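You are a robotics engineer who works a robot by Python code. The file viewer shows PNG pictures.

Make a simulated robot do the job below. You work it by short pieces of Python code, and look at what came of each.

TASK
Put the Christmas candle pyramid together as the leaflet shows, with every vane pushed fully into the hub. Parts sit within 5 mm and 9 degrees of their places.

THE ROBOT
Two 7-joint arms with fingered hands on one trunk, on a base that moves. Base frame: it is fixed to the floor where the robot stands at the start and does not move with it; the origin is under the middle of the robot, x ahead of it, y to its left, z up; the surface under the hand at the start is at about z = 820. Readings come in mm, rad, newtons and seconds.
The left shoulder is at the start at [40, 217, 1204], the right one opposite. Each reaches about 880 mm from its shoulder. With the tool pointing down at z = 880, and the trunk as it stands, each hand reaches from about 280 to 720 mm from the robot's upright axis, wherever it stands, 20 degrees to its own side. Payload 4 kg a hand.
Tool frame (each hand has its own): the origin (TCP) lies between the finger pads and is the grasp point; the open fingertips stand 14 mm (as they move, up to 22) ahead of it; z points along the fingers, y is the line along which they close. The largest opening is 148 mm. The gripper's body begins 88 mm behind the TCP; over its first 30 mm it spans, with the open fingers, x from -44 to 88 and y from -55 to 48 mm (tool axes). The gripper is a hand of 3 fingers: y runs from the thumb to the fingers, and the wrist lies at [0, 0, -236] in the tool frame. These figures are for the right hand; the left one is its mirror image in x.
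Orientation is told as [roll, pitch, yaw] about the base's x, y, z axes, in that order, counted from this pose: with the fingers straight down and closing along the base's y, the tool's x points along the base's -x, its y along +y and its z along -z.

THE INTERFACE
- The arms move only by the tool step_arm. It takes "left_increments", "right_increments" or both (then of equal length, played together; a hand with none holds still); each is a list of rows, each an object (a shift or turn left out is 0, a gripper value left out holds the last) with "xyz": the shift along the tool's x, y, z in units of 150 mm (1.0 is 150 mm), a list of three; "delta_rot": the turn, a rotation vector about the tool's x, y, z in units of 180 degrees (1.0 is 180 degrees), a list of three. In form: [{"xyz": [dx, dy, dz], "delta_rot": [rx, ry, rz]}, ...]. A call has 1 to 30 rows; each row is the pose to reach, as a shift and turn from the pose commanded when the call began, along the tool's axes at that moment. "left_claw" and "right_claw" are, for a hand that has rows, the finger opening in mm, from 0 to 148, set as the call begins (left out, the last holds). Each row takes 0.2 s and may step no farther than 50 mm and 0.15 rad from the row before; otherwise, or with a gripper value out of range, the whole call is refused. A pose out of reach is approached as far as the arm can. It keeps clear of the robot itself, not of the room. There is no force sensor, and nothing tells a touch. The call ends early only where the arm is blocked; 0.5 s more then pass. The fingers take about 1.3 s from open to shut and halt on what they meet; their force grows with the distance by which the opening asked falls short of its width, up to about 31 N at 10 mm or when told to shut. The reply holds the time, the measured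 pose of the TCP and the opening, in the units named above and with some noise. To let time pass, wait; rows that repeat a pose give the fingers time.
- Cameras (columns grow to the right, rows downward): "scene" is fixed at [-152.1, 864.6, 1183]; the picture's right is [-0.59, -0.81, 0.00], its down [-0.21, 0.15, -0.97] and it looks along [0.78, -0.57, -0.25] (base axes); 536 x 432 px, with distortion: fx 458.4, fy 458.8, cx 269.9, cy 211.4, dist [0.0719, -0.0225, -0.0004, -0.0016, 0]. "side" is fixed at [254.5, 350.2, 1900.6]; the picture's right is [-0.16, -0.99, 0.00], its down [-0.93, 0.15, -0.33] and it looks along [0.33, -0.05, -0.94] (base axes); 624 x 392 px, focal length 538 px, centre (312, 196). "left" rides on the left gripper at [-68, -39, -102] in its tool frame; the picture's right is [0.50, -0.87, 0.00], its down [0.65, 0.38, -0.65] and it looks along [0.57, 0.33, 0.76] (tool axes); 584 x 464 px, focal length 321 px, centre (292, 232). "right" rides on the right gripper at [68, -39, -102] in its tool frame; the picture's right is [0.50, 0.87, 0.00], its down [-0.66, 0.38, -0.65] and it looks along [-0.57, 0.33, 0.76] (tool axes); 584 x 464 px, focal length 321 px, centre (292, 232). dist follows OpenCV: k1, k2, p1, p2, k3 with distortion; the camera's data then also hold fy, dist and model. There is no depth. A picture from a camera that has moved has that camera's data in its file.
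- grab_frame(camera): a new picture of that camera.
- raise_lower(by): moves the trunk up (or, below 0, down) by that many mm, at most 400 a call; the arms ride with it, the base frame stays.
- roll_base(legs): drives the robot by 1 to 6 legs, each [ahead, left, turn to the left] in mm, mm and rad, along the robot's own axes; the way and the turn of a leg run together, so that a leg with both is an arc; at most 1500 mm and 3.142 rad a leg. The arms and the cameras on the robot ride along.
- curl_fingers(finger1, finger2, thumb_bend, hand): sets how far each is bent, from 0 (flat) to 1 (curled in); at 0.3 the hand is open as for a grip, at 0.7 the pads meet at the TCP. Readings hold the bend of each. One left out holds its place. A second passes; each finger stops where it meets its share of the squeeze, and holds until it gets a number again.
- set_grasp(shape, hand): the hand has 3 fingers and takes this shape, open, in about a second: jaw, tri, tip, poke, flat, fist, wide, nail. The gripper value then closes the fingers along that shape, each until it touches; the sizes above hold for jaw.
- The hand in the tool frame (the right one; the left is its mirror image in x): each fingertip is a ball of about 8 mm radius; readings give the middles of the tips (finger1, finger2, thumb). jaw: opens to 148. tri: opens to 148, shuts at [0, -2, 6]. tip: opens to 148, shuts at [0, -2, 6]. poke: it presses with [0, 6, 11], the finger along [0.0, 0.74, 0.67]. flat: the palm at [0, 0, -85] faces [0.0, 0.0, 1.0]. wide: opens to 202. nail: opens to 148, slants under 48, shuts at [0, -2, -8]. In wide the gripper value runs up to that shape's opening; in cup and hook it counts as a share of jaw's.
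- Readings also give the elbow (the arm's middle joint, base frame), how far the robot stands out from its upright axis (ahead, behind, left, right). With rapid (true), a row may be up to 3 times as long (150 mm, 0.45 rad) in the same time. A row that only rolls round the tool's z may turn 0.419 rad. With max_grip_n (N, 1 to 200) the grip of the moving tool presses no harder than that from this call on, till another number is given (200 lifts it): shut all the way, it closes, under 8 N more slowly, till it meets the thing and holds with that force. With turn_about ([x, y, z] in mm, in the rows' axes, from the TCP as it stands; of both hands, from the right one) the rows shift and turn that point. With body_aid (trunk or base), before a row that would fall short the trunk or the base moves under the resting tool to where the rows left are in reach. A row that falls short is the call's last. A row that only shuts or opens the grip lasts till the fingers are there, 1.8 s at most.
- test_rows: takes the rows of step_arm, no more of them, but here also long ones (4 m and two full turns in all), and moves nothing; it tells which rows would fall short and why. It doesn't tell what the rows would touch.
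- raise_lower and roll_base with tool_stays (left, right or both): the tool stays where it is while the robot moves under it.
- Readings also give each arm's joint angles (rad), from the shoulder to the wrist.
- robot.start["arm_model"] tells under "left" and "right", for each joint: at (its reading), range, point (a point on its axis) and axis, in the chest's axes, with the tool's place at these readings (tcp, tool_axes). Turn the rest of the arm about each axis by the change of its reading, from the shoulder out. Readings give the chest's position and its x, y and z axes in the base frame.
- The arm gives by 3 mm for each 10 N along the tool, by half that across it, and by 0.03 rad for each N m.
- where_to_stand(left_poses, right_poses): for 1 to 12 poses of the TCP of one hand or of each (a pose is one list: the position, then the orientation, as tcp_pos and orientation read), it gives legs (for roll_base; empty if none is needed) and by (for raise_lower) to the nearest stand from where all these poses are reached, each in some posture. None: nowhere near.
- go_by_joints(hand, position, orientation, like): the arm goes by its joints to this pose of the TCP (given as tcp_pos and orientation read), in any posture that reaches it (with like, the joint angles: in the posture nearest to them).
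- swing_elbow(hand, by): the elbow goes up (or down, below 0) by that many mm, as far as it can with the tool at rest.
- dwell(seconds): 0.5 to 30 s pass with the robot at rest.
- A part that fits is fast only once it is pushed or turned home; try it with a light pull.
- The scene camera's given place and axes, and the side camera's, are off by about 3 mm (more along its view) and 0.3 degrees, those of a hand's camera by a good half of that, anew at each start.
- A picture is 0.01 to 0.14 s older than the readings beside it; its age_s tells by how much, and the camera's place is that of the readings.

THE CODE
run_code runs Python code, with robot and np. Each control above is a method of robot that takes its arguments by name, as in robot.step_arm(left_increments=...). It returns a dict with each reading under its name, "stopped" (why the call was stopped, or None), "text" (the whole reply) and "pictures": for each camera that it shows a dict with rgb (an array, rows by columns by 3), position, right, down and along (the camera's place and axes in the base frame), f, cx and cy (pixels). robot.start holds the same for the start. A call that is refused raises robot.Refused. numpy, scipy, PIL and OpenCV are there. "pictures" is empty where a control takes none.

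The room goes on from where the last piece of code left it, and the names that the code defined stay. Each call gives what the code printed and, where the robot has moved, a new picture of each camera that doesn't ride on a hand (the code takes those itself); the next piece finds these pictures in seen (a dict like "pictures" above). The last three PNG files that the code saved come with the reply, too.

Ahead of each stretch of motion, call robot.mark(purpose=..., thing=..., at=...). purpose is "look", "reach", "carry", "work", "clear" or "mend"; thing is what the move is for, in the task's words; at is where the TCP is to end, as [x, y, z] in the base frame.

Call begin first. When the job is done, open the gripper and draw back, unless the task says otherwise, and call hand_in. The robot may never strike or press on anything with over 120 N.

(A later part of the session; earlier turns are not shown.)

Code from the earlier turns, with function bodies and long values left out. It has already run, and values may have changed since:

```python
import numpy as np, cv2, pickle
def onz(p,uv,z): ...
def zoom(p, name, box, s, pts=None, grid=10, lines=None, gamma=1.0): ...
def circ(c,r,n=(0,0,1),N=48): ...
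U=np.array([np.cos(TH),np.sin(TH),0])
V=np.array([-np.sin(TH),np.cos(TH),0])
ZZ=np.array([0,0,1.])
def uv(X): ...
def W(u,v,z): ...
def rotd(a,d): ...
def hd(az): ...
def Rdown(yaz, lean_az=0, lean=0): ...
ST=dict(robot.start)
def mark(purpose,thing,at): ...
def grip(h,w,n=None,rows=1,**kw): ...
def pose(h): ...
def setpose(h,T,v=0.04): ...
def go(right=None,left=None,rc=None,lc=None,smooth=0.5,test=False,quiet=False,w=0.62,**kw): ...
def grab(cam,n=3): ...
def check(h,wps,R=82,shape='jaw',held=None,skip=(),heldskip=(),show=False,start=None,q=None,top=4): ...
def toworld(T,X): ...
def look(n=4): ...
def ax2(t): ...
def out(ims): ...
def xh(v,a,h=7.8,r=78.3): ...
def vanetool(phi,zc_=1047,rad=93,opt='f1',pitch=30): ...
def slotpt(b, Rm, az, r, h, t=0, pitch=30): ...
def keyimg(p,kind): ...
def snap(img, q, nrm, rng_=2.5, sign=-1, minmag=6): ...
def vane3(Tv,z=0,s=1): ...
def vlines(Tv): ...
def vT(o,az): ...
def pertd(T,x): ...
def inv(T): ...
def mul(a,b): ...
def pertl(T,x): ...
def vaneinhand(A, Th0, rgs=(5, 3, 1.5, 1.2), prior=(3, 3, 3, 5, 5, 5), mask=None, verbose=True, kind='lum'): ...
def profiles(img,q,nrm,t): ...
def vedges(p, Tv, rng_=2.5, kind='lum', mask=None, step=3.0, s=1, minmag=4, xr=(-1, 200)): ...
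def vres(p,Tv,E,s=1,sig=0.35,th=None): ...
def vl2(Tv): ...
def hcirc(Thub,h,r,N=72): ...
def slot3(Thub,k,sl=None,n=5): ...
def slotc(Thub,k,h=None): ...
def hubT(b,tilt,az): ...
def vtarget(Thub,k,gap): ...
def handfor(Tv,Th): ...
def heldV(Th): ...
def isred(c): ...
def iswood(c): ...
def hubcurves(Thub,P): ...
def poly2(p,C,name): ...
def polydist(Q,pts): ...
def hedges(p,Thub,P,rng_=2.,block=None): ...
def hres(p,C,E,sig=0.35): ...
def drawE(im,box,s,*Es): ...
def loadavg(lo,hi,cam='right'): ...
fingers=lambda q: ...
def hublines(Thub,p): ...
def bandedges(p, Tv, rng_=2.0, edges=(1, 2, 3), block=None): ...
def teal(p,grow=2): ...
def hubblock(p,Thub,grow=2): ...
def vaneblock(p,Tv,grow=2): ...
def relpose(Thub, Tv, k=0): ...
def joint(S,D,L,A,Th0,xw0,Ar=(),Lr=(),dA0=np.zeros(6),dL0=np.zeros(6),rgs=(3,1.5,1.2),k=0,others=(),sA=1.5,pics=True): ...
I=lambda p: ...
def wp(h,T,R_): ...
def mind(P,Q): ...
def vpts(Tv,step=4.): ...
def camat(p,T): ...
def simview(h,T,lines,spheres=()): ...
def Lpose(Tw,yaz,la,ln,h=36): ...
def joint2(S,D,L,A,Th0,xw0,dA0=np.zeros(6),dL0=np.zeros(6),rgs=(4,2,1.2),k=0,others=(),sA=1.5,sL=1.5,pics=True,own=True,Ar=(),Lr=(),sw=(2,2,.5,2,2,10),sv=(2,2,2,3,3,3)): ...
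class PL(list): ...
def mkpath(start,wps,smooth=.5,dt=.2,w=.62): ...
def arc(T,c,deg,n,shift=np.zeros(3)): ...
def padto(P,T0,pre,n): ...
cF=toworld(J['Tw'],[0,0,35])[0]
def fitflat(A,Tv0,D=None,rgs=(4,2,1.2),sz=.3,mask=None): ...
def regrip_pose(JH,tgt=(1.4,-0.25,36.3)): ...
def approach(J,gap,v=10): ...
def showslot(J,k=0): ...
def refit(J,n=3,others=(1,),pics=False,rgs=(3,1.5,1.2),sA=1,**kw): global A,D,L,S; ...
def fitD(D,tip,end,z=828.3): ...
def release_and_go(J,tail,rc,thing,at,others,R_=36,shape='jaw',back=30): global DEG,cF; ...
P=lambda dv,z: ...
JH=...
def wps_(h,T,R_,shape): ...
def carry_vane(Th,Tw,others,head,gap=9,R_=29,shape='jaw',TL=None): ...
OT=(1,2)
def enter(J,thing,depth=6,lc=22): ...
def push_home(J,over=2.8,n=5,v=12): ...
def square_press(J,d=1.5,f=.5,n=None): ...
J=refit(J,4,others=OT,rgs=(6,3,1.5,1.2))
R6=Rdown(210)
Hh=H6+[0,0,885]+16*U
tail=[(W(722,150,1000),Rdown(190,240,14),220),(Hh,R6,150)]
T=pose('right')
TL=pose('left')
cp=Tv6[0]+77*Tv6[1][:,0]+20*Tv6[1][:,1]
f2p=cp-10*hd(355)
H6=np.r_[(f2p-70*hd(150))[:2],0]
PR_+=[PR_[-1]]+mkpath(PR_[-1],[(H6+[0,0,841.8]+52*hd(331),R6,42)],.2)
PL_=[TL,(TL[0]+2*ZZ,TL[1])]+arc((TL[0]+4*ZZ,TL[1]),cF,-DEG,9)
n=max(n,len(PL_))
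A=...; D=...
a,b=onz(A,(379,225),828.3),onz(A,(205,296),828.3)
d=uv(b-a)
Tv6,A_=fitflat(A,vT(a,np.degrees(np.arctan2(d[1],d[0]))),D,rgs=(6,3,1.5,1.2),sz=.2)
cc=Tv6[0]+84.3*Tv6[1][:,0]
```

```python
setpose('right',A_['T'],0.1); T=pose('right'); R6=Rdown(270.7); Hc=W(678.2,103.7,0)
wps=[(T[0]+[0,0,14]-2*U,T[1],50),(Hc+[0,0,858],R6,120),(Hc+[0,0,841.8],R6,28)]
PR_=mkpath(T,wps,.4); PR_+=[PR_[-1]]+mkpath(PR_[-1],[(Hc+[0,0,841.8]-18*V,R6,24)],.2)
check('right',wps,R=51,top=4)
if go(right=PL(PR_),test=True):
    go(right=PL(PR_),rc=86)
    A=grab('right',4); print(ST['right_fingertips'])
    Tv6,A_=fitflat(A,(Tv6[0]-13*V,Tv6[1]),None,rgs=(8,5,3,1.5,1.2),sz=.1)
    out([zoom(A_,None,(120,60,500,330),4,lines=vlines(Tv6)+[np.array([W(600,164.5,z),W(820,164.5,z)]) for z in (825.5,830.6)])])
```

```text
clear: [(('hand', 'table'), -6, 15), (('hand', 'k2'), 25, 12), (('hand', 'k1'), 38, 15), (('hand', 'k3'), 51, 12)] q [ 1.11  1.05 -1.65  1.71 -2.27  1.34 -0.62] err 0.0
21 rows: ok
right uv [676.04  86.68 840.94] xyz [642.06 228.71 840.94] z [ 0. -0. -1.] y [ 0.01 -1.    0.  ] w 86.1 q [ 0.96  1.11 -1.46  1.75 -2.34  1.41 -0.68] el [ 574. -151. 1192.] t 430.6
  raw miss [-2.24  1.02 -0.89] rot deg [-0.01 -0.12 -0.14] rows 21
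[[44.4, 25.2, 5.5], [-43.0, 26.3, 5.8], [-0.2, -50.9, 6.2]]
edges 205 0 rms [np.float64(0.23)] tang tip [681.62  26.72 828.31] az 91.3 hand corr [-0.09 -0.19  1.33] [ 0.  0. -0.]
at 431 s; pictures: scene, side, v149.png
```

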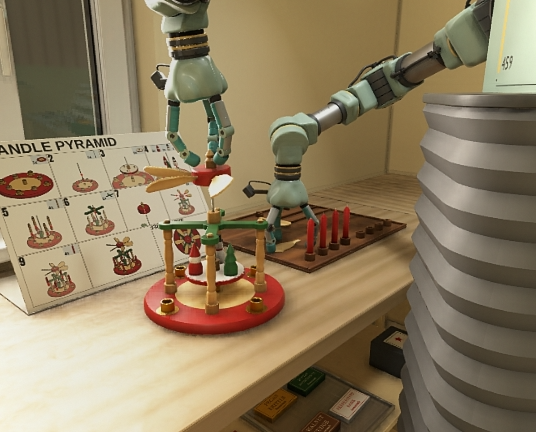

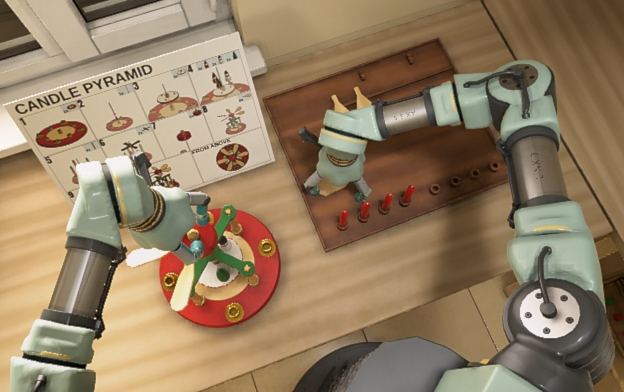

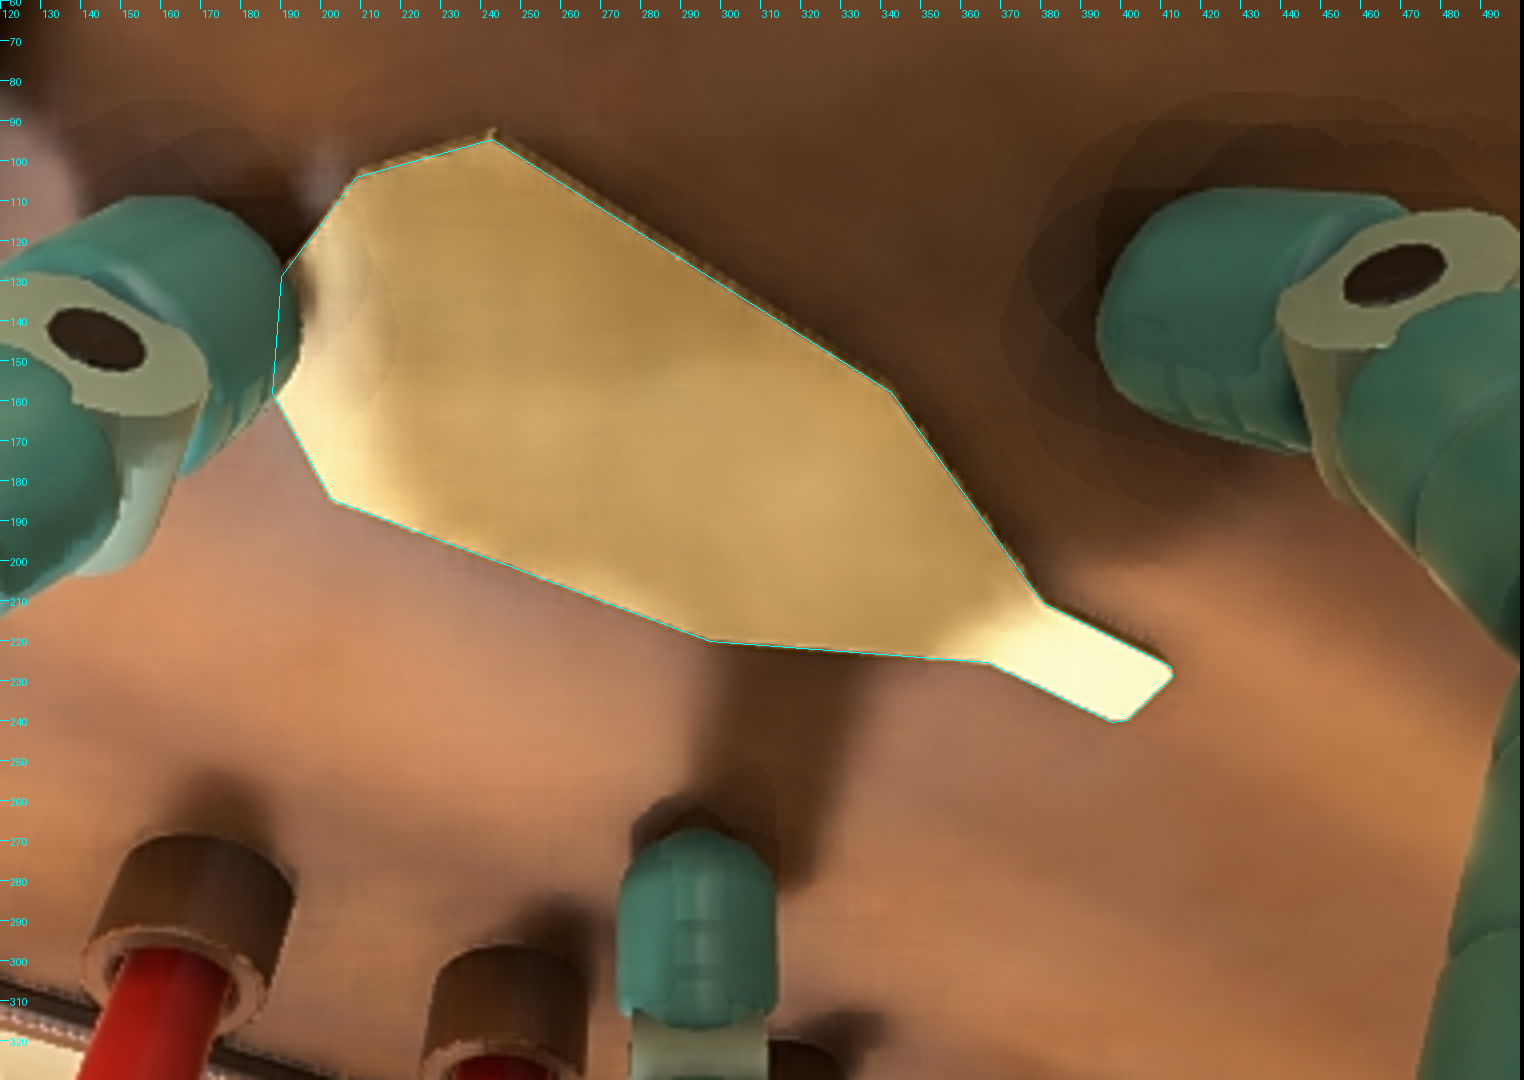

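```python
setpose('right',A_['T'],0.1); T=pose('right'); d=uv(Tv6[1][:,0]); az=np.degrees(np.arctan2(d[1],d[0])); R6=Rdown(az+180)
cc=Tv6[0]+84.3*Tv6[1][:,0]; print(uv(cc),az)
mark('reach','fourth vane',np.r_[cc[:2],827])
go(right=[(T[0]+[0,0,7]+4*V,T[1],30),(np.r_[cc[:2],849.5],R6,45)],smooth=.3)
T=pose('right')
go(right=PL([T,T]+mkpath(T,[(np.r_[cc[:2],833.5],R6,22)],.2)),rc=51,max_grip_n=10)
A=grab('right',4); print(ST['right_fingertips'],ST['right_bend']); tA=teal(A,3)
Th,E,tc=vaneinhand(A,mul(inv(A['T']),Tv6),rgs=(4,2,1.2),mask=lambda q:not tA(q[None])[0],prior=(3,3,3,.5,.5,3))
out([zoom(tc,None,(150,100,480,350),5,lines=vlines(Th),gamma=.8)])
```

```text
[679.72 111.   828.29] 91.28796182070904
right uv [680.48 110.68 848.42] xyz [641.28 253.1  848.42] z [-0. -0. -1.] y [ 0.02 -1.    0.  ] w 86.1 q [ 0.99  1.05 -1.46  1.72 -2.34  1.46 -0.69] el [ 584. -130. 1189.] t 432.5
  raw miss [ 1.65 -0.71 -2.37] rot deg [-0.08  0.3  -0.41] rows 6
right uv [679.7 110.8 833. ] xyz [640.49 253.05 833.  ] z [ 0. -0. -1.] y [ 0.02 -1.    0.  ] w 50.8 q [ 0.96  1.04 -1.47  1.7  -2.36  1.42 -0.68] el [ 584. -129. 1184.] t 435.5
  raw miss [-0.06 -0.45 -1.14] rot deg [-0.12 -0.33  0.1 ] rows 7
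[[29.0, 15.5, -6.3], [-29.4, 16.7, -4.7], [0.2, -34.7, -6.9]] [0.59, 0.59, 0.48]
edges 184 rms px 0.18 tang tip [ 0.7 84.6  4.7] x=84 at [0.5 0.6 4.6] along [-0. -1. -0.] up [ 0.01  0.   -1.  ] sd [0.11 0.2  0.36 0.37 0.24 0.15]
at 436 s; pictures: scene, side, v150.png
```

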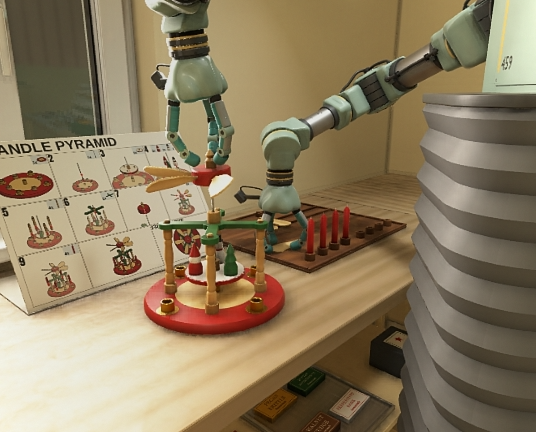

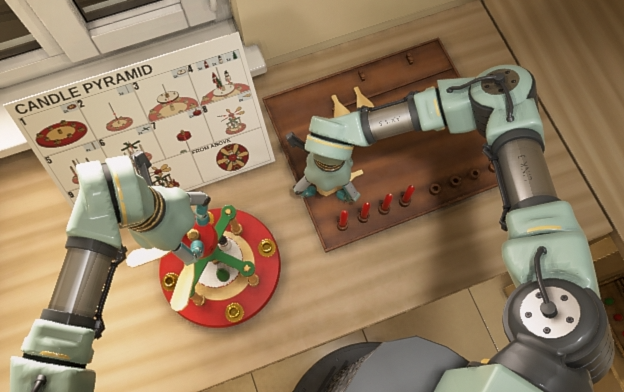

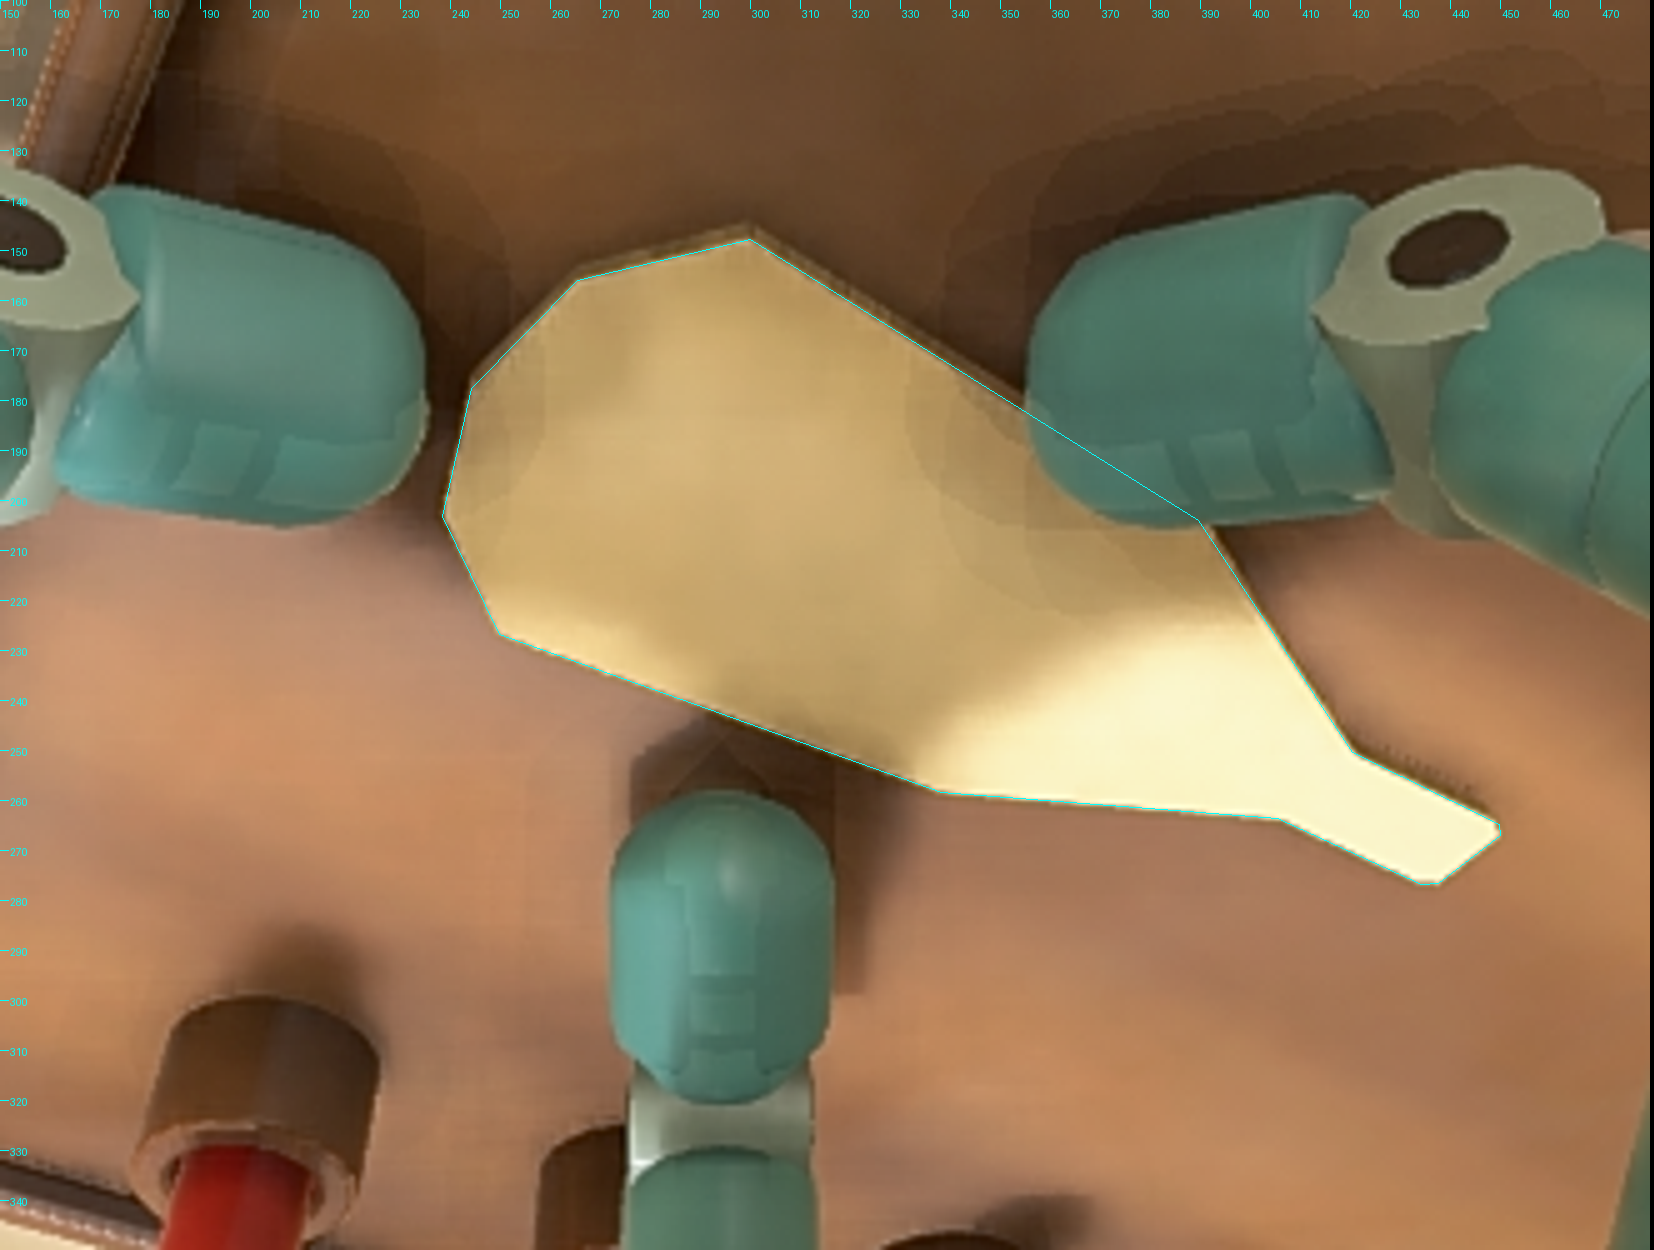

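```python
T=pose('right'); P0=toworld(T,[.6,.3,7.4])[0]
go(right=[(P0,T[1],14)],smooth=.2)
grip('right',30,5)
A0=grab('right',3); tA=teal(A0,3); Th1,E,tc0=vaneinhand(A0,(Th[0]-[.6,.3,6.5],Th[1]),rgs=(6,4,2,1.2),mask=lambda q:not tA(q[None])[0],prior=(3,3,3,3,3,3))
T=pose('right'); mark('carry','fourth vane',handfor(vtarget(JH['Tw'],0,-19),Th1)[0])
go(right=[(T[0]+16*ZZ,T[1],25)],smooth=.2,max_grip_n=4)
S,D,L,A=look(4); tA=teal(A,3); print(ST['right_fingertips'])
Th,E,tc0=vaneinhand(A,Th1,rgs=(6,4,2,1.2),mask=lambda q:not tA(q[None])[0],prior=(3,3,3,3,3,3))
out([zoom(tc0,None,(150,100,480,320),4,lines=vlines(Th),gamma=.6)])
OT=(1,2,3)
JH=joint2(S,D,L,A,Th,np.array([599,377,1032.5,-1,7,330.]),own=False,others=OT,sL=1,rgs=(8,5,3,1.5,1.2),sw=(3,3,.5,4,4,10))
```

```text
right uv [680.25 111.05 826.48] xyz [640.97 253.42 826.48] z [ 0.  0. -1.] y [ 0.02 -1.    0.  ] w 50.4 q [ 0.96  1.03 -1.46  1.68 -2.36  1.41 -0.68] el [ 583. -130. 1180.] t 436.9
  raw miss [-0.19  1.32  2.14] rot deg [ 0.12 -0.15  0.07] rows 4
right width 41.3 tips [[25.7, 13.6, -8.2], [-24.8, 14.0, -7.4], [0.1, -28.6, -9.8]] bend [0.63, 0.63, 0.51] t 437.6
edges 154 rms px 0.18 tang tip [-1.8 84.4 -1.7] x=84 at [-0.8  0.5 -1.1] along [ 0.01 -1.    0.01] up [ 0.01 -0.01 -1.  ] sd [0.17 0.28 0.47 0.54 0.28 0.18]
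right uv [680.31 110.63 841.77] xyz [641.12 253.02 841.77] z [ 0.  0. -1.] y [ 0.02 -1.   -0.  ] w 42.0 q [ 0.98  1.05 -1.46  1.72 -2.35  1.44 -0.68] el [ 581. -131. 1187.] t 439.0
  raw miss [-0.58 -0.87 -1.26] rot deg [ 0.11  0.05 -0.01] rows 5
[[25.7, 13.6, -8.2], [-25.0, 14.7, -8.8], [-0.3, -28.0, -9.0]]
edges 157 rms px 0.23 tang tip [-1.8 84.6 -2.9] x=84 at [-0.9  0.6 -1. ] along [ 0.01 -1.    0.02] up [ 0.03 -0.02 -1.  ] sd [0.18 0.29 0.51 0.6  0.31 0.18]
n 0 0 {} {'body': 80, 'cone': 2, 'stem': 6, 's0': 18} {'body': 15} rms [None, None, None, 0.31, 0.46, 0.12, None]
dA [0. 0. 0.] dL [0.67 0.44 0.23] hub [ 598.96  376.76 1032.51    1.24    7.36  327.74] in hand [-1.8 84.6 -2.9] [ 0.01 -1.    0.02] [ 0.03 -0.02 -1.  ]
left tips centre in hub frame [ 2.96  1.03 41.48]
at 439 s; pictures: scene, side, v151.png, v152.png
```

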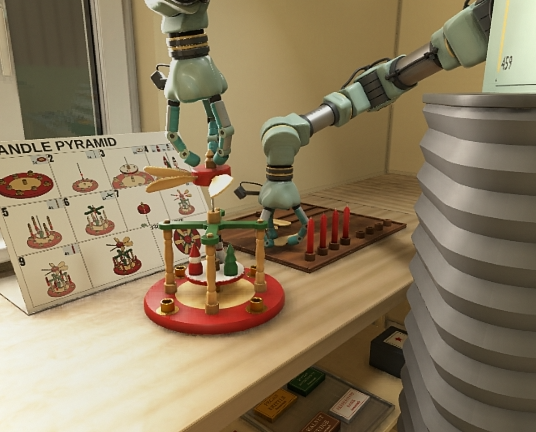

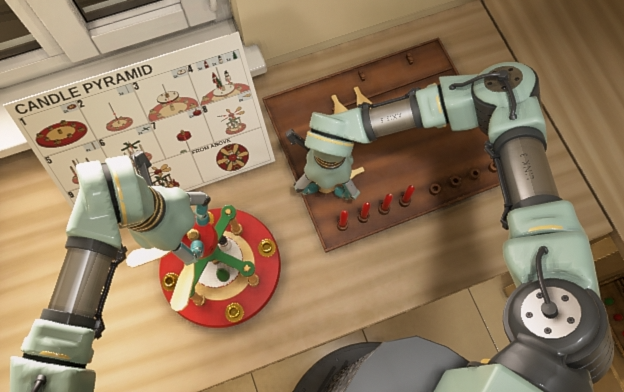

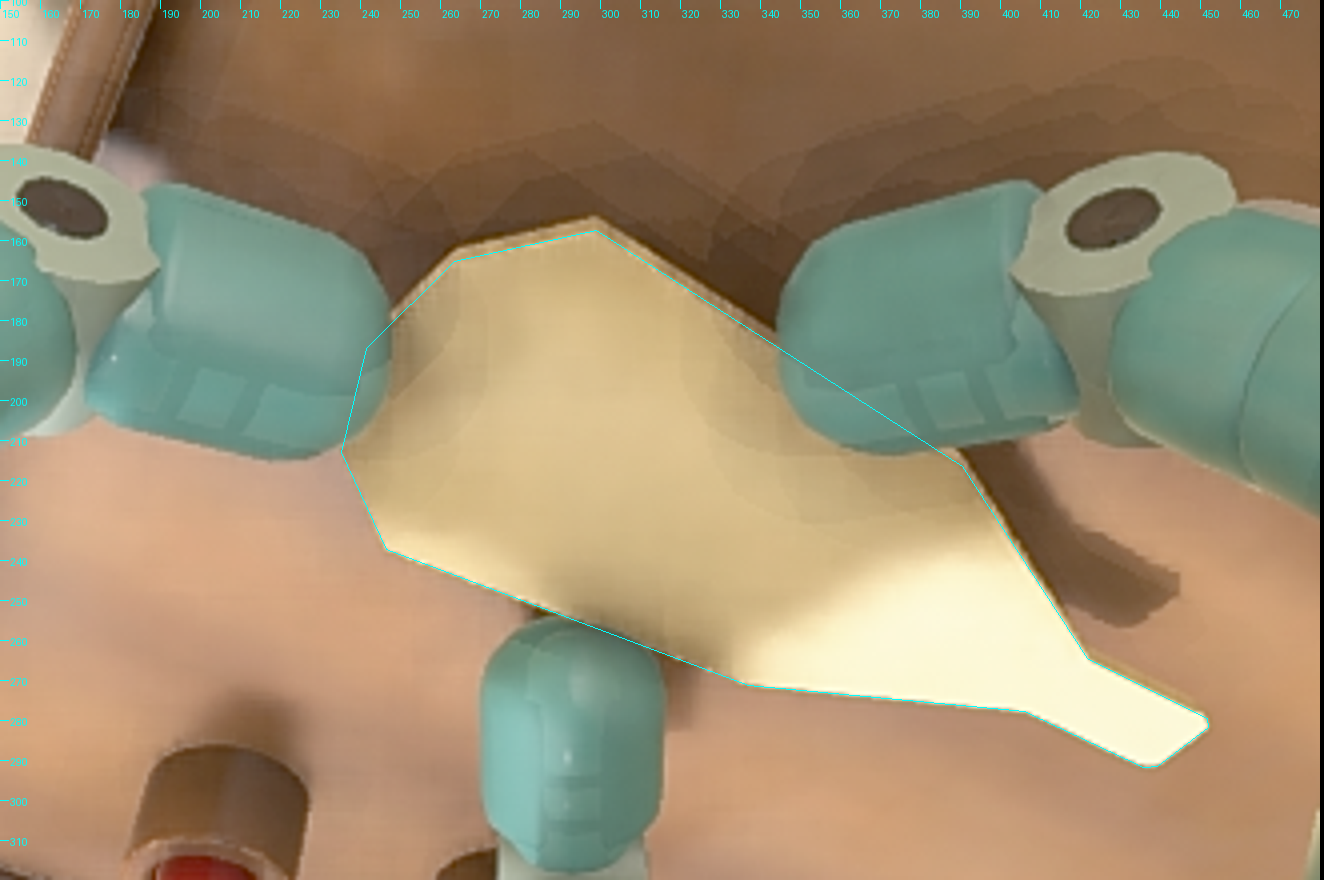

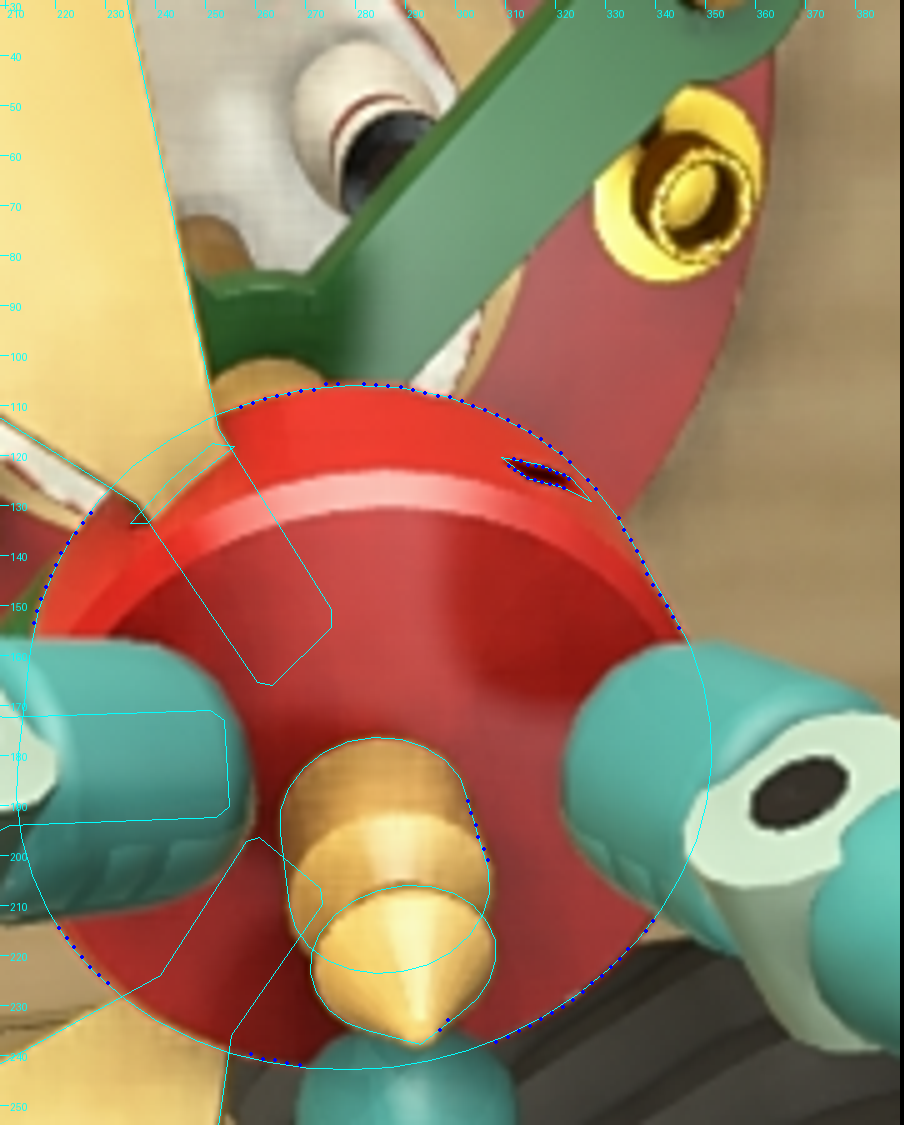

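```python
setpose('left',JH['L']['T'],0.1); TLg=regrip_pose(JH,(1.6,-0.4,36.6)); T=pose('right'); TL=pose('left')
PR_=carry_vane(Th,JH['Tw'],OT,[(T[0]+[0,0,55]+15*U,Rdown(262),130),(W(760,150,990),Rdown(205,240,14),220)],shape='nail',TL=TLg)
PL_=padto(mkpath(TL,[(*TLg,6)],.2),TL,0,len(PR_))
if go(right=PL(PR_),left=PL_,test=True):
    go(right=PL(PR_),left=PL_)
    S,D,L,A=look(6); tA=teal(A,3)
    Th,E,tc=vaneinhand(A,Th,rgs=(6,3,1.5,1.2),mask=lambda q:not tA(q[None])[0])
    J=joint2(S,D,L,A,Th,JH['xw'],others=OT,sL=1,sA=2,rgs=(8,5,3,1.5,1.2),sw=(1,1,.5,2,2,3))
```

```text
rows 25 hands [38.6, 37.6, 12.1] hand-vanes 45.0 vane-vanes 42.0
clear: [(('held', 'hubm'), 4, 24), (('hand', 'k2'), 13, 0), (('hand', 'table'), 21, 0), (('held', 'fin'), 28, 24), (('hand', 'k1'), 32, 2), (('held', 'shaft'), 34, 24), (('hand', 'k3'), 42, 0)] q [ 1.36  0.88 -1.42  1.93 -2.48  1.47  1.83] err 0.0
25 rows: ok
right uv [ 705.7   310.33 1047.81] xyz [ 623.39  453.54 1047.81] z [ 0.3   0.39 -0.87] y [-0.85  0.53 -0.05] w 42.0 q [ 1.05  0.81 -0.97  1.96 -2.71  1.77  1.57] el [ 608.  -52. 1178.] t 444.2
  raw miss [ 0.79  0.49 -0.76] rot deg [ 0.13 -0.06  0.15] rows 25
left uv [ 600.2   379.27 1075.05] xyz [ 505.62  498.42 1075.05] z [ 0.   -0.2  -0.98] y [-0.5   0.85 -0.17] w 30.5 q [ 1.59 -0.02 -1.56  1.15 -1.94  1.77 -1.04] el [ 342.  547. 1304.] t 444.2
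  raw miss [-1.   -0.55  0.24] rot deg [-0.06 -0.01 -0.11] rows 25
edges 157 rms px 0.56 tang tip [-1.4 84.9 -3.2] x=84 at [-1.5  0.9 -0.7] along [-0.   -1.    0.03] up [-0.01 -0.03 -1.  ] sd [0.24 0.35 0.63 0.66 0.36 0.22]
n 153 72 {'body': 12, 's0': 23} {'body': 79, 'stem': 6, 's0': 24} {'body': 14} rms [0.6, 0.43, 0.38, 0.33, 0.77, 0.23, None]
dA [ 0.19 -2.38  0.51] dL [ 0.61 -0.22 -0.  ] hub [ 598.54  377.18 1032.8     0.73    7.6   327.89] in hand [-1.4 84.9 -3.1] [-0.   -1.    0.03] [-0.   -0.03 -1.  ]
left tips centre in hub frame [ 2.82 -0.7  36.33]
gap, along, across | pitch, nod, yaw: [11.15 -1.94  0.21 -1.46  0.68  0.42] +- [0.19 0.15 0.19 0.49 0.34 0.35]
at 444 s; pictures: scene, side, v153.png
```

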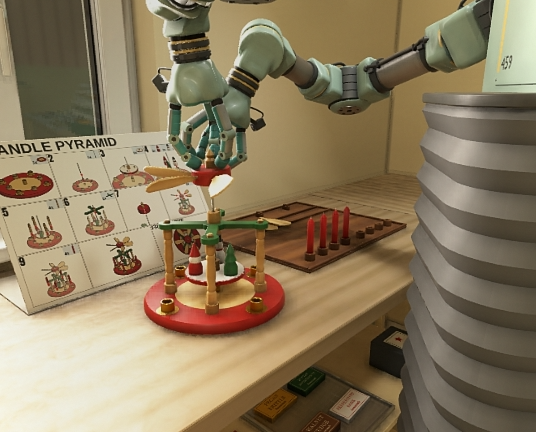

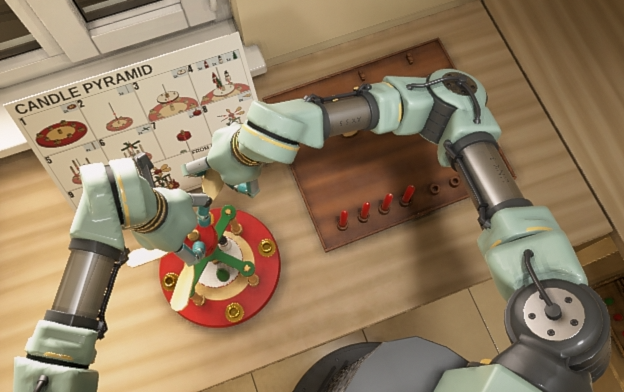

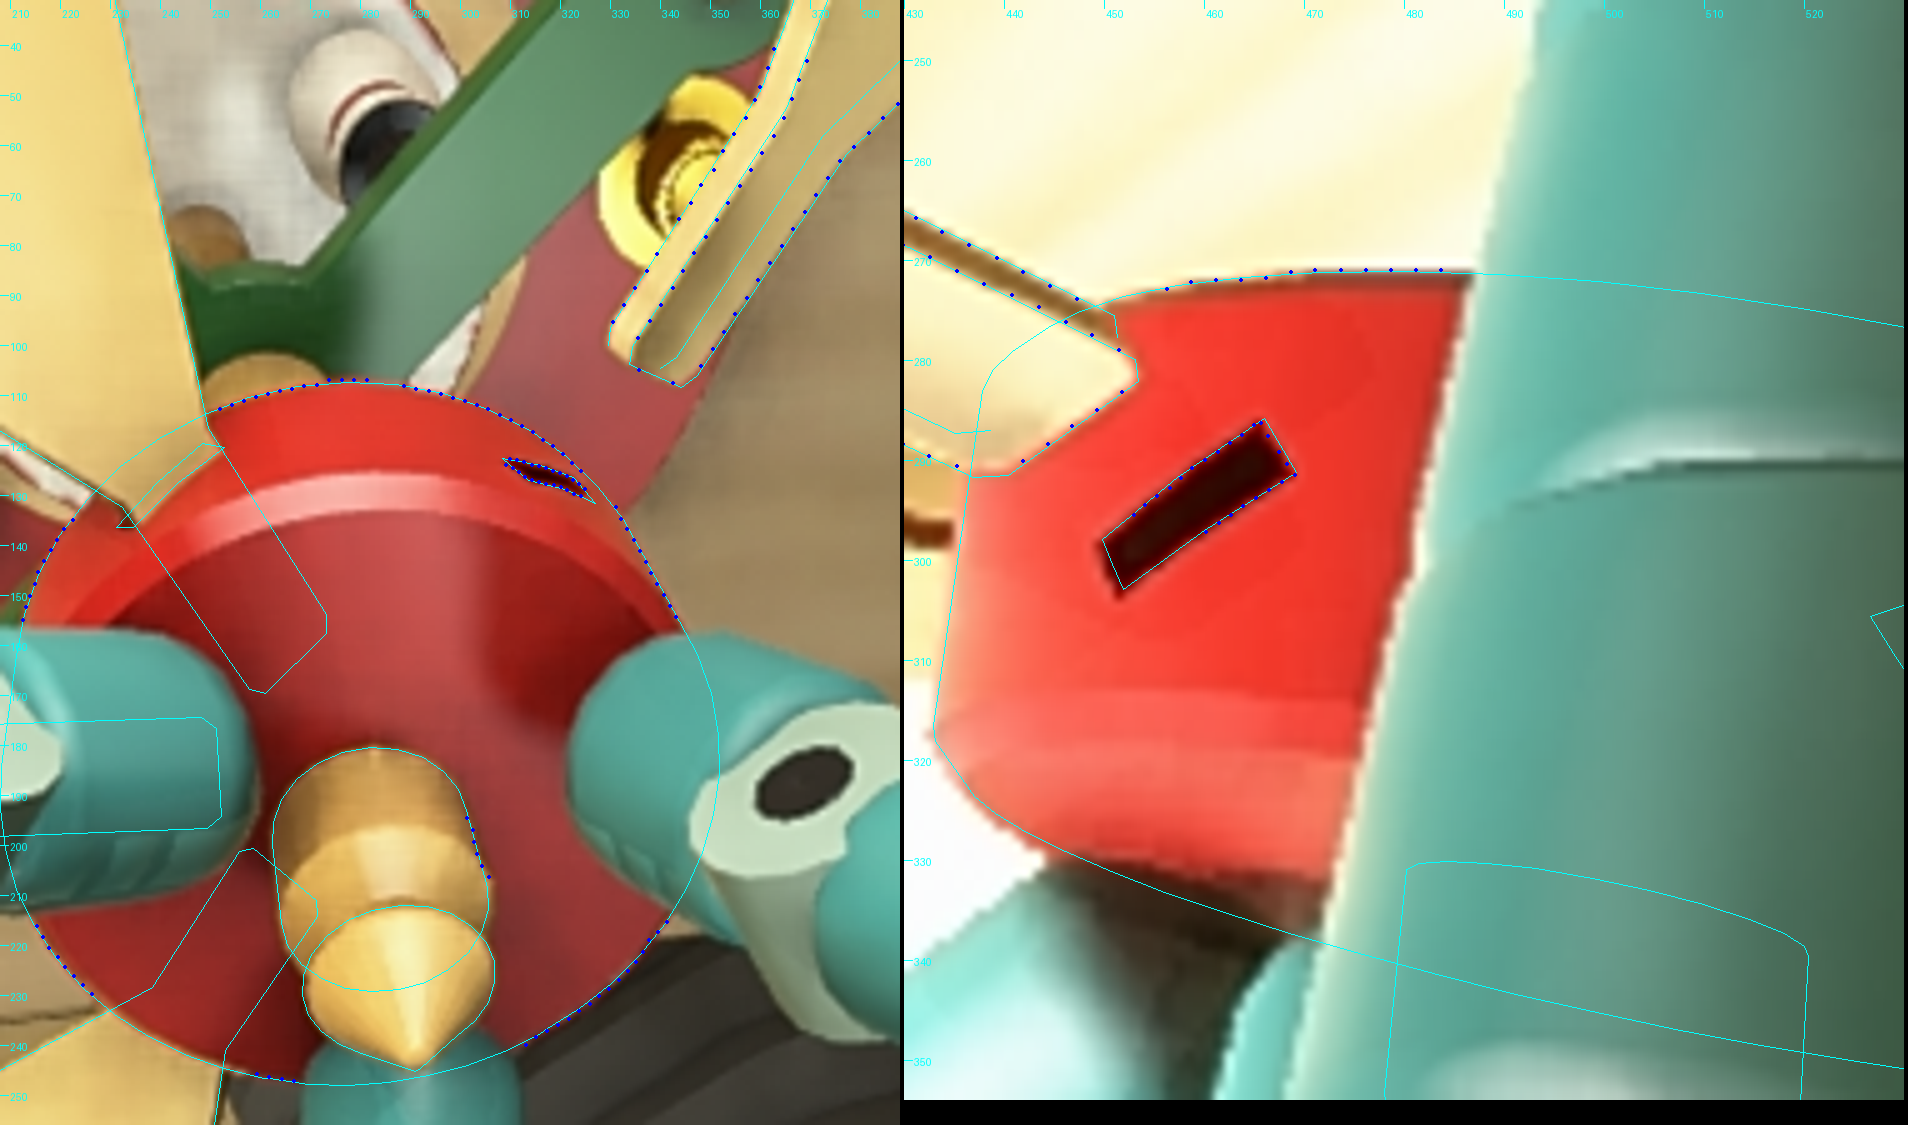

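```python
approach(J,2.0,14)
J=refit(J,4,others=OT,rgs=(4,2,1.2)); showslot(J)
```

```text
right uv [ 698.76  314.16 1049.22] xyz [ 615.79  455.81 1049.22] z [ 0.32  0.4  -0.86] y [-0.84  0.54 -0.06] w 42.0 q [ 1.04  0.81 -0.98  1.99 -2.74  1.78  1.6 ] el [ 604.  -47. 1175.] t 445.5
  raw miss [ 0.79  2.18 -0.41] rot deg [-0.32  0.45  0.23] rows 5
n 148 79 {'body': 19, 's0': 10} {'body': 72, 'stem': 5, 's0': 23} {'body': 10} rms [0.52, 0.39, 0.52, 0.35, 0.51, 0.12, None]
dA [-0.26 -0.81  0.27] dL [ 0.69  0.37 -0.06] hub [ 598.55  377.6  1032.92    0.16    7.33  327.87] in hand [-1.6 85.  -2.9] [-0.   -1.    0.03] [-0.01 -0.03 -1.  ]
left tips centre in hub frame [ 2.8  -0.49 36.18]
gap, along, across | pitch, nod, yaw: [ 2.24 -0.18  0.03 -0.7   0.22 -0.21] +- [0.17 0.12 0.15 0.44 0.32 0.32]
at 446 s; pictures: scene, side, v154.png
```

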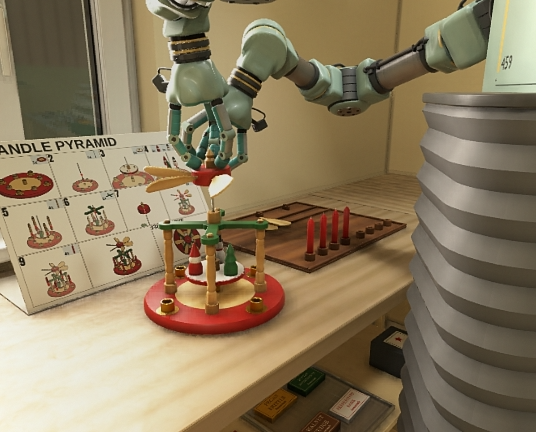

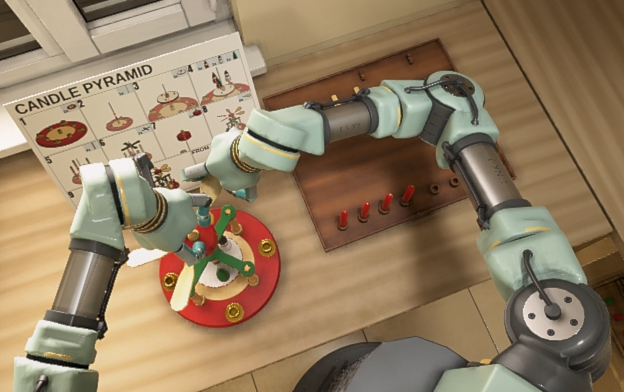

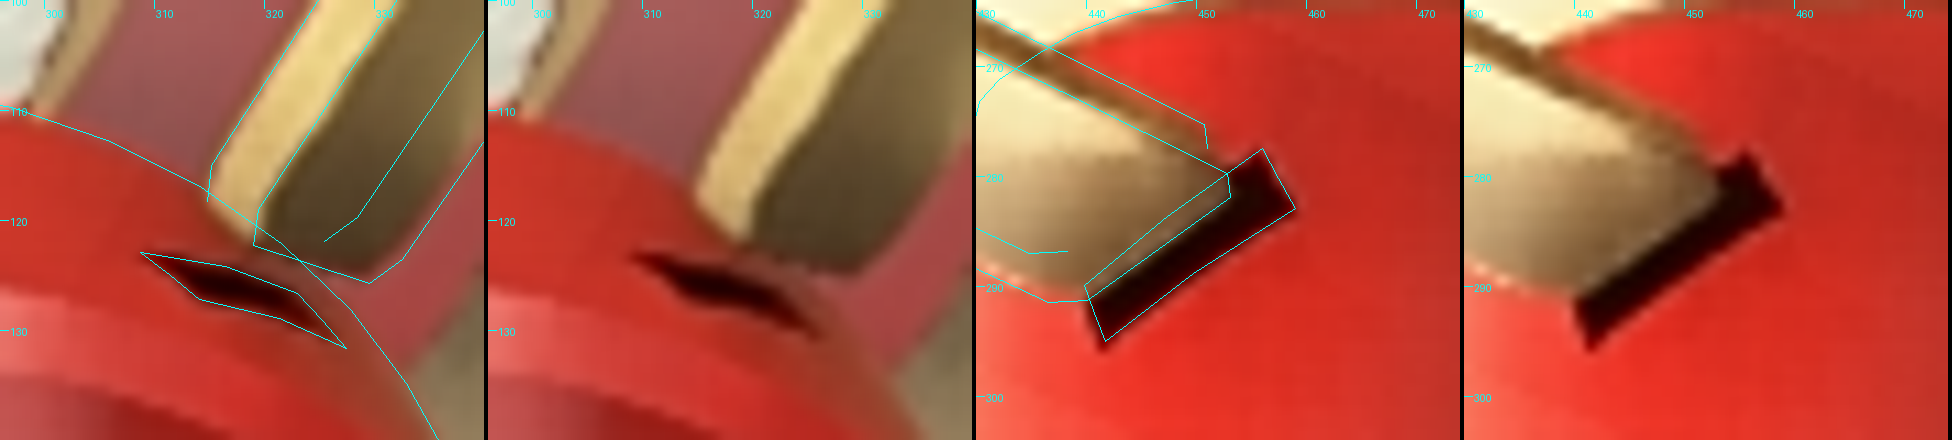

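```python
enter(J,'fourth vane',lc=26)
J=refit(J,4,others=OT,rgs=(4,2,1.2)); showslot(J)
```

```text
right uv [ 692.01  318.84 1049.47] xyz [ 608.2   458.94 1049.47] z [ 0.33  0.4  -0.86] y [-0.84  0.54 -0.06] w 42.0 q [ 1.04  0.79 -0.99  2.01 -2.77  1.79  1.62] el [ 608.  -43. 1177.] t 447.1
  raw miss [ 1.15  2.92 -0.69] rot deg [-0.44 -0.    0.04] rows 7
left uv [ 599.86  379.14 1075.11] xyz [ 505.32  498.22 1075.11] z [ 0.   -0.2  -0.98] y [-0.5   0.85 -0.17] w 26.2 q [ 1.59 -0.02 -1.56  1.15 -1.94  1.77 -1.04] el [ 342.  547. 1304.] t 447.1
  raw miss [-0.44 -0.15  0.08] rot deg [-0.02 -0.   -0.03] rows 7
n 140 70 {'body': 25} {'body': 69, 'stem': 5} {'body': 11} rms [0.45, 0.39, 0.39, 0.47, 0.58, 0.32, None]
dA [ 0.08 -0.92  0.74] dL [0.52 0.24 0.07] hub [ 598.28  378.23 1033.02   -0.13    7.96  327.61] in hand [-2.4 85.1 -2.8] [ 0.01 -1.    0.03] [-0.02 -0.03 -1.  ]
left tips centre in hub frame [ 3.41 -1.33 36.16]
gap, along, across | pitch, nod, yaw: [-5.08  0.76  0.04 -0.64  0.16 -0.38] +- [0.27 0.17 0.22 0.47 0.47 0.38]
at 447 s; pictures: scene, side, v155.png
```

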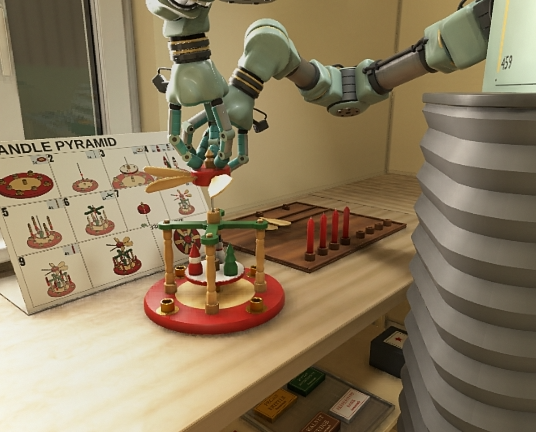

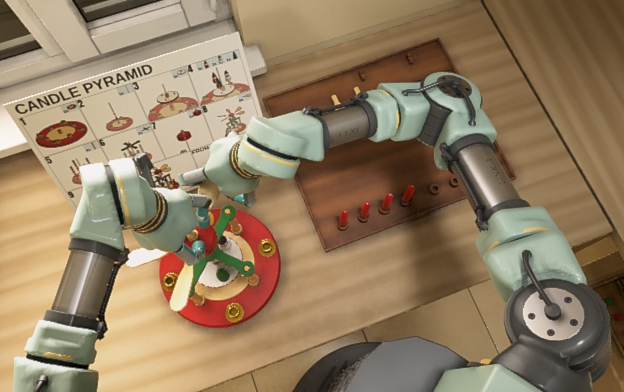

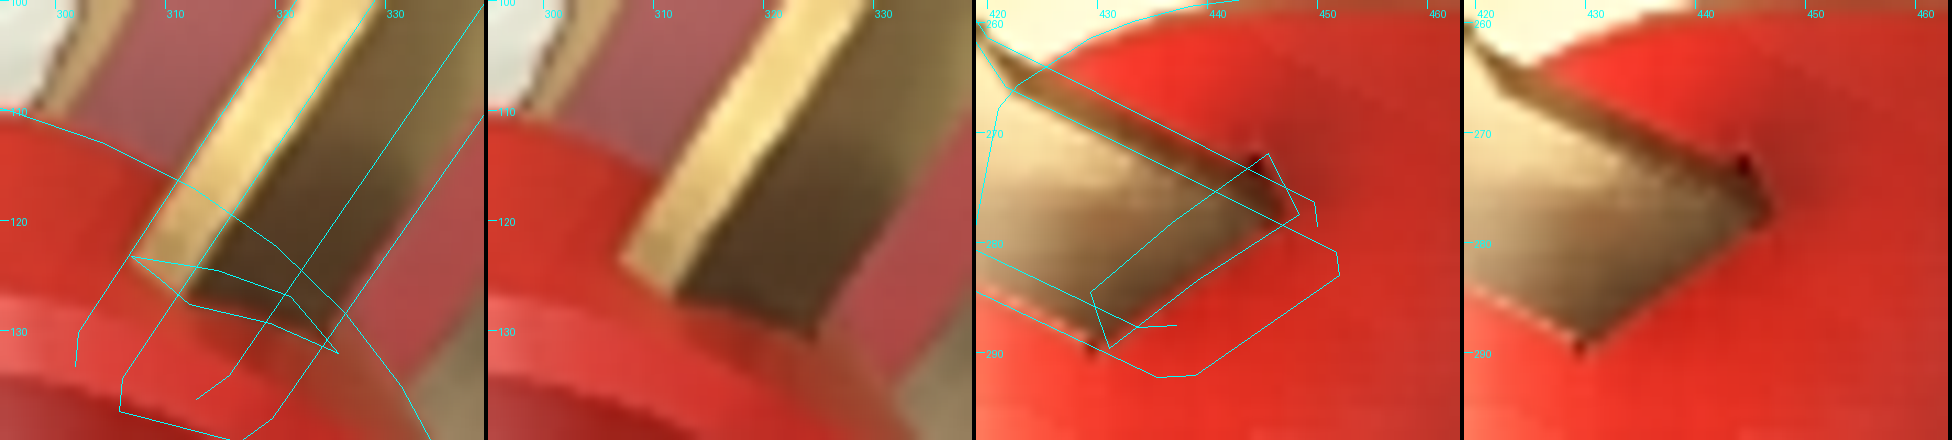

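```python
def push_home(J,over=2.8,n=5,v=12,dip=2.):
    setpose('right',J['A']['T'],0.05); T=pose('right'); TL=pose('left'); ex=J['Tv'][1][:,0]*.75+vtarget(J['Tw'],0,0)[1][:,0]*.25
    d=J['rel'][0]+19+over; c=slotc(J['Tw'],0); ax=np.cross(ZZ,ex); 
    def at(s,f): Rm=rotd(ax,dip*f); return (c+Rm@(T[0]-s*ex-c),Rm@T[1])
    P=[T,T,T]+mkpath(T,[(*at(d-4,.8),v),(*at(d,1),7)],.2); print(uv(P[-1][0]-T[0]))
    go(right=PL(P),left=PL([TL]*len(P)),max_grip_n=n,lc=12.5)
push_home(J,over=2.3)
print(ST['left_fingertips'],ST['right_fingertips'])
J=refit(J,4,others=OT,rgs=(8,5,3,1.5,1.2)); showslot(J)
```

```text
[-13.62   8.68  -2.87]
right uv [ 678.68  327.42 1046.77] xyz [ 593.35  464.48 1046.77] z [ 0.3   0.42 -0.86] y [-0.84  0.54 -0.03] w 42.0 q [ 1.03  0.77 -0.98  2.02 -2.77  1.79  1.66] el [ 605.  -38. 1173.] t 450.7
  raw miss [ 0.59  2.2  -1.57] rot deg [-0.11  0.18 -0.04] rows 13
left uv [ 599.59  379.19 1075.07] xyz [ 505.04  498.22 1075.07] z [ 0.   -0.2  -0.98] y [-0.5   0.85 -0.17] w 16.3 q [ 1.59 -0.02 -1.57  1.15 -1.94  1.77 -1.04] el [ 344.  546. 1307.] t 450.7
  raw miss [-0.74  0.15 -0.1 ] rot deg [ 0.06  0.07 -0.04] rows 13
[[-14.1, 8.0, 5.5], [13.0, 8.1, 5.1], [0.7, -12.3, 5.6]] [[25.4, 13.1, -8.4], [-25.1, 12.6, -8.0], [-0.1, -28.8, -9.1]]
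n 120 37 {'body': 30, 's5': 3} {'body': 67} {'body': 12} rms [0.38, 0.87, 0.45, 0.33, 0.48, 0.32, None]
dA [ 0.83 -0.76 -0.15] dL [ 1.5   0.42 -0.16] hub [ 596.81  379.3  1033.21    5.99    3.29  330.27] in hand [-0.2 84.3 -1. ] [-0.02 -1.    0.01] [ 0.01 -0.01 -1.  ]
left tips centre in hub frame [ 2.89 -0.75 35.97]
gap, along, across | pitch, nod, yaw: [-18.74  -0.28  -1.41   0.65  -4.33  -0.06] +- [0.3  0.29 0.2  0.51 0.51 0.42]
at 451 s; pictures: scene, side, v156.png
```

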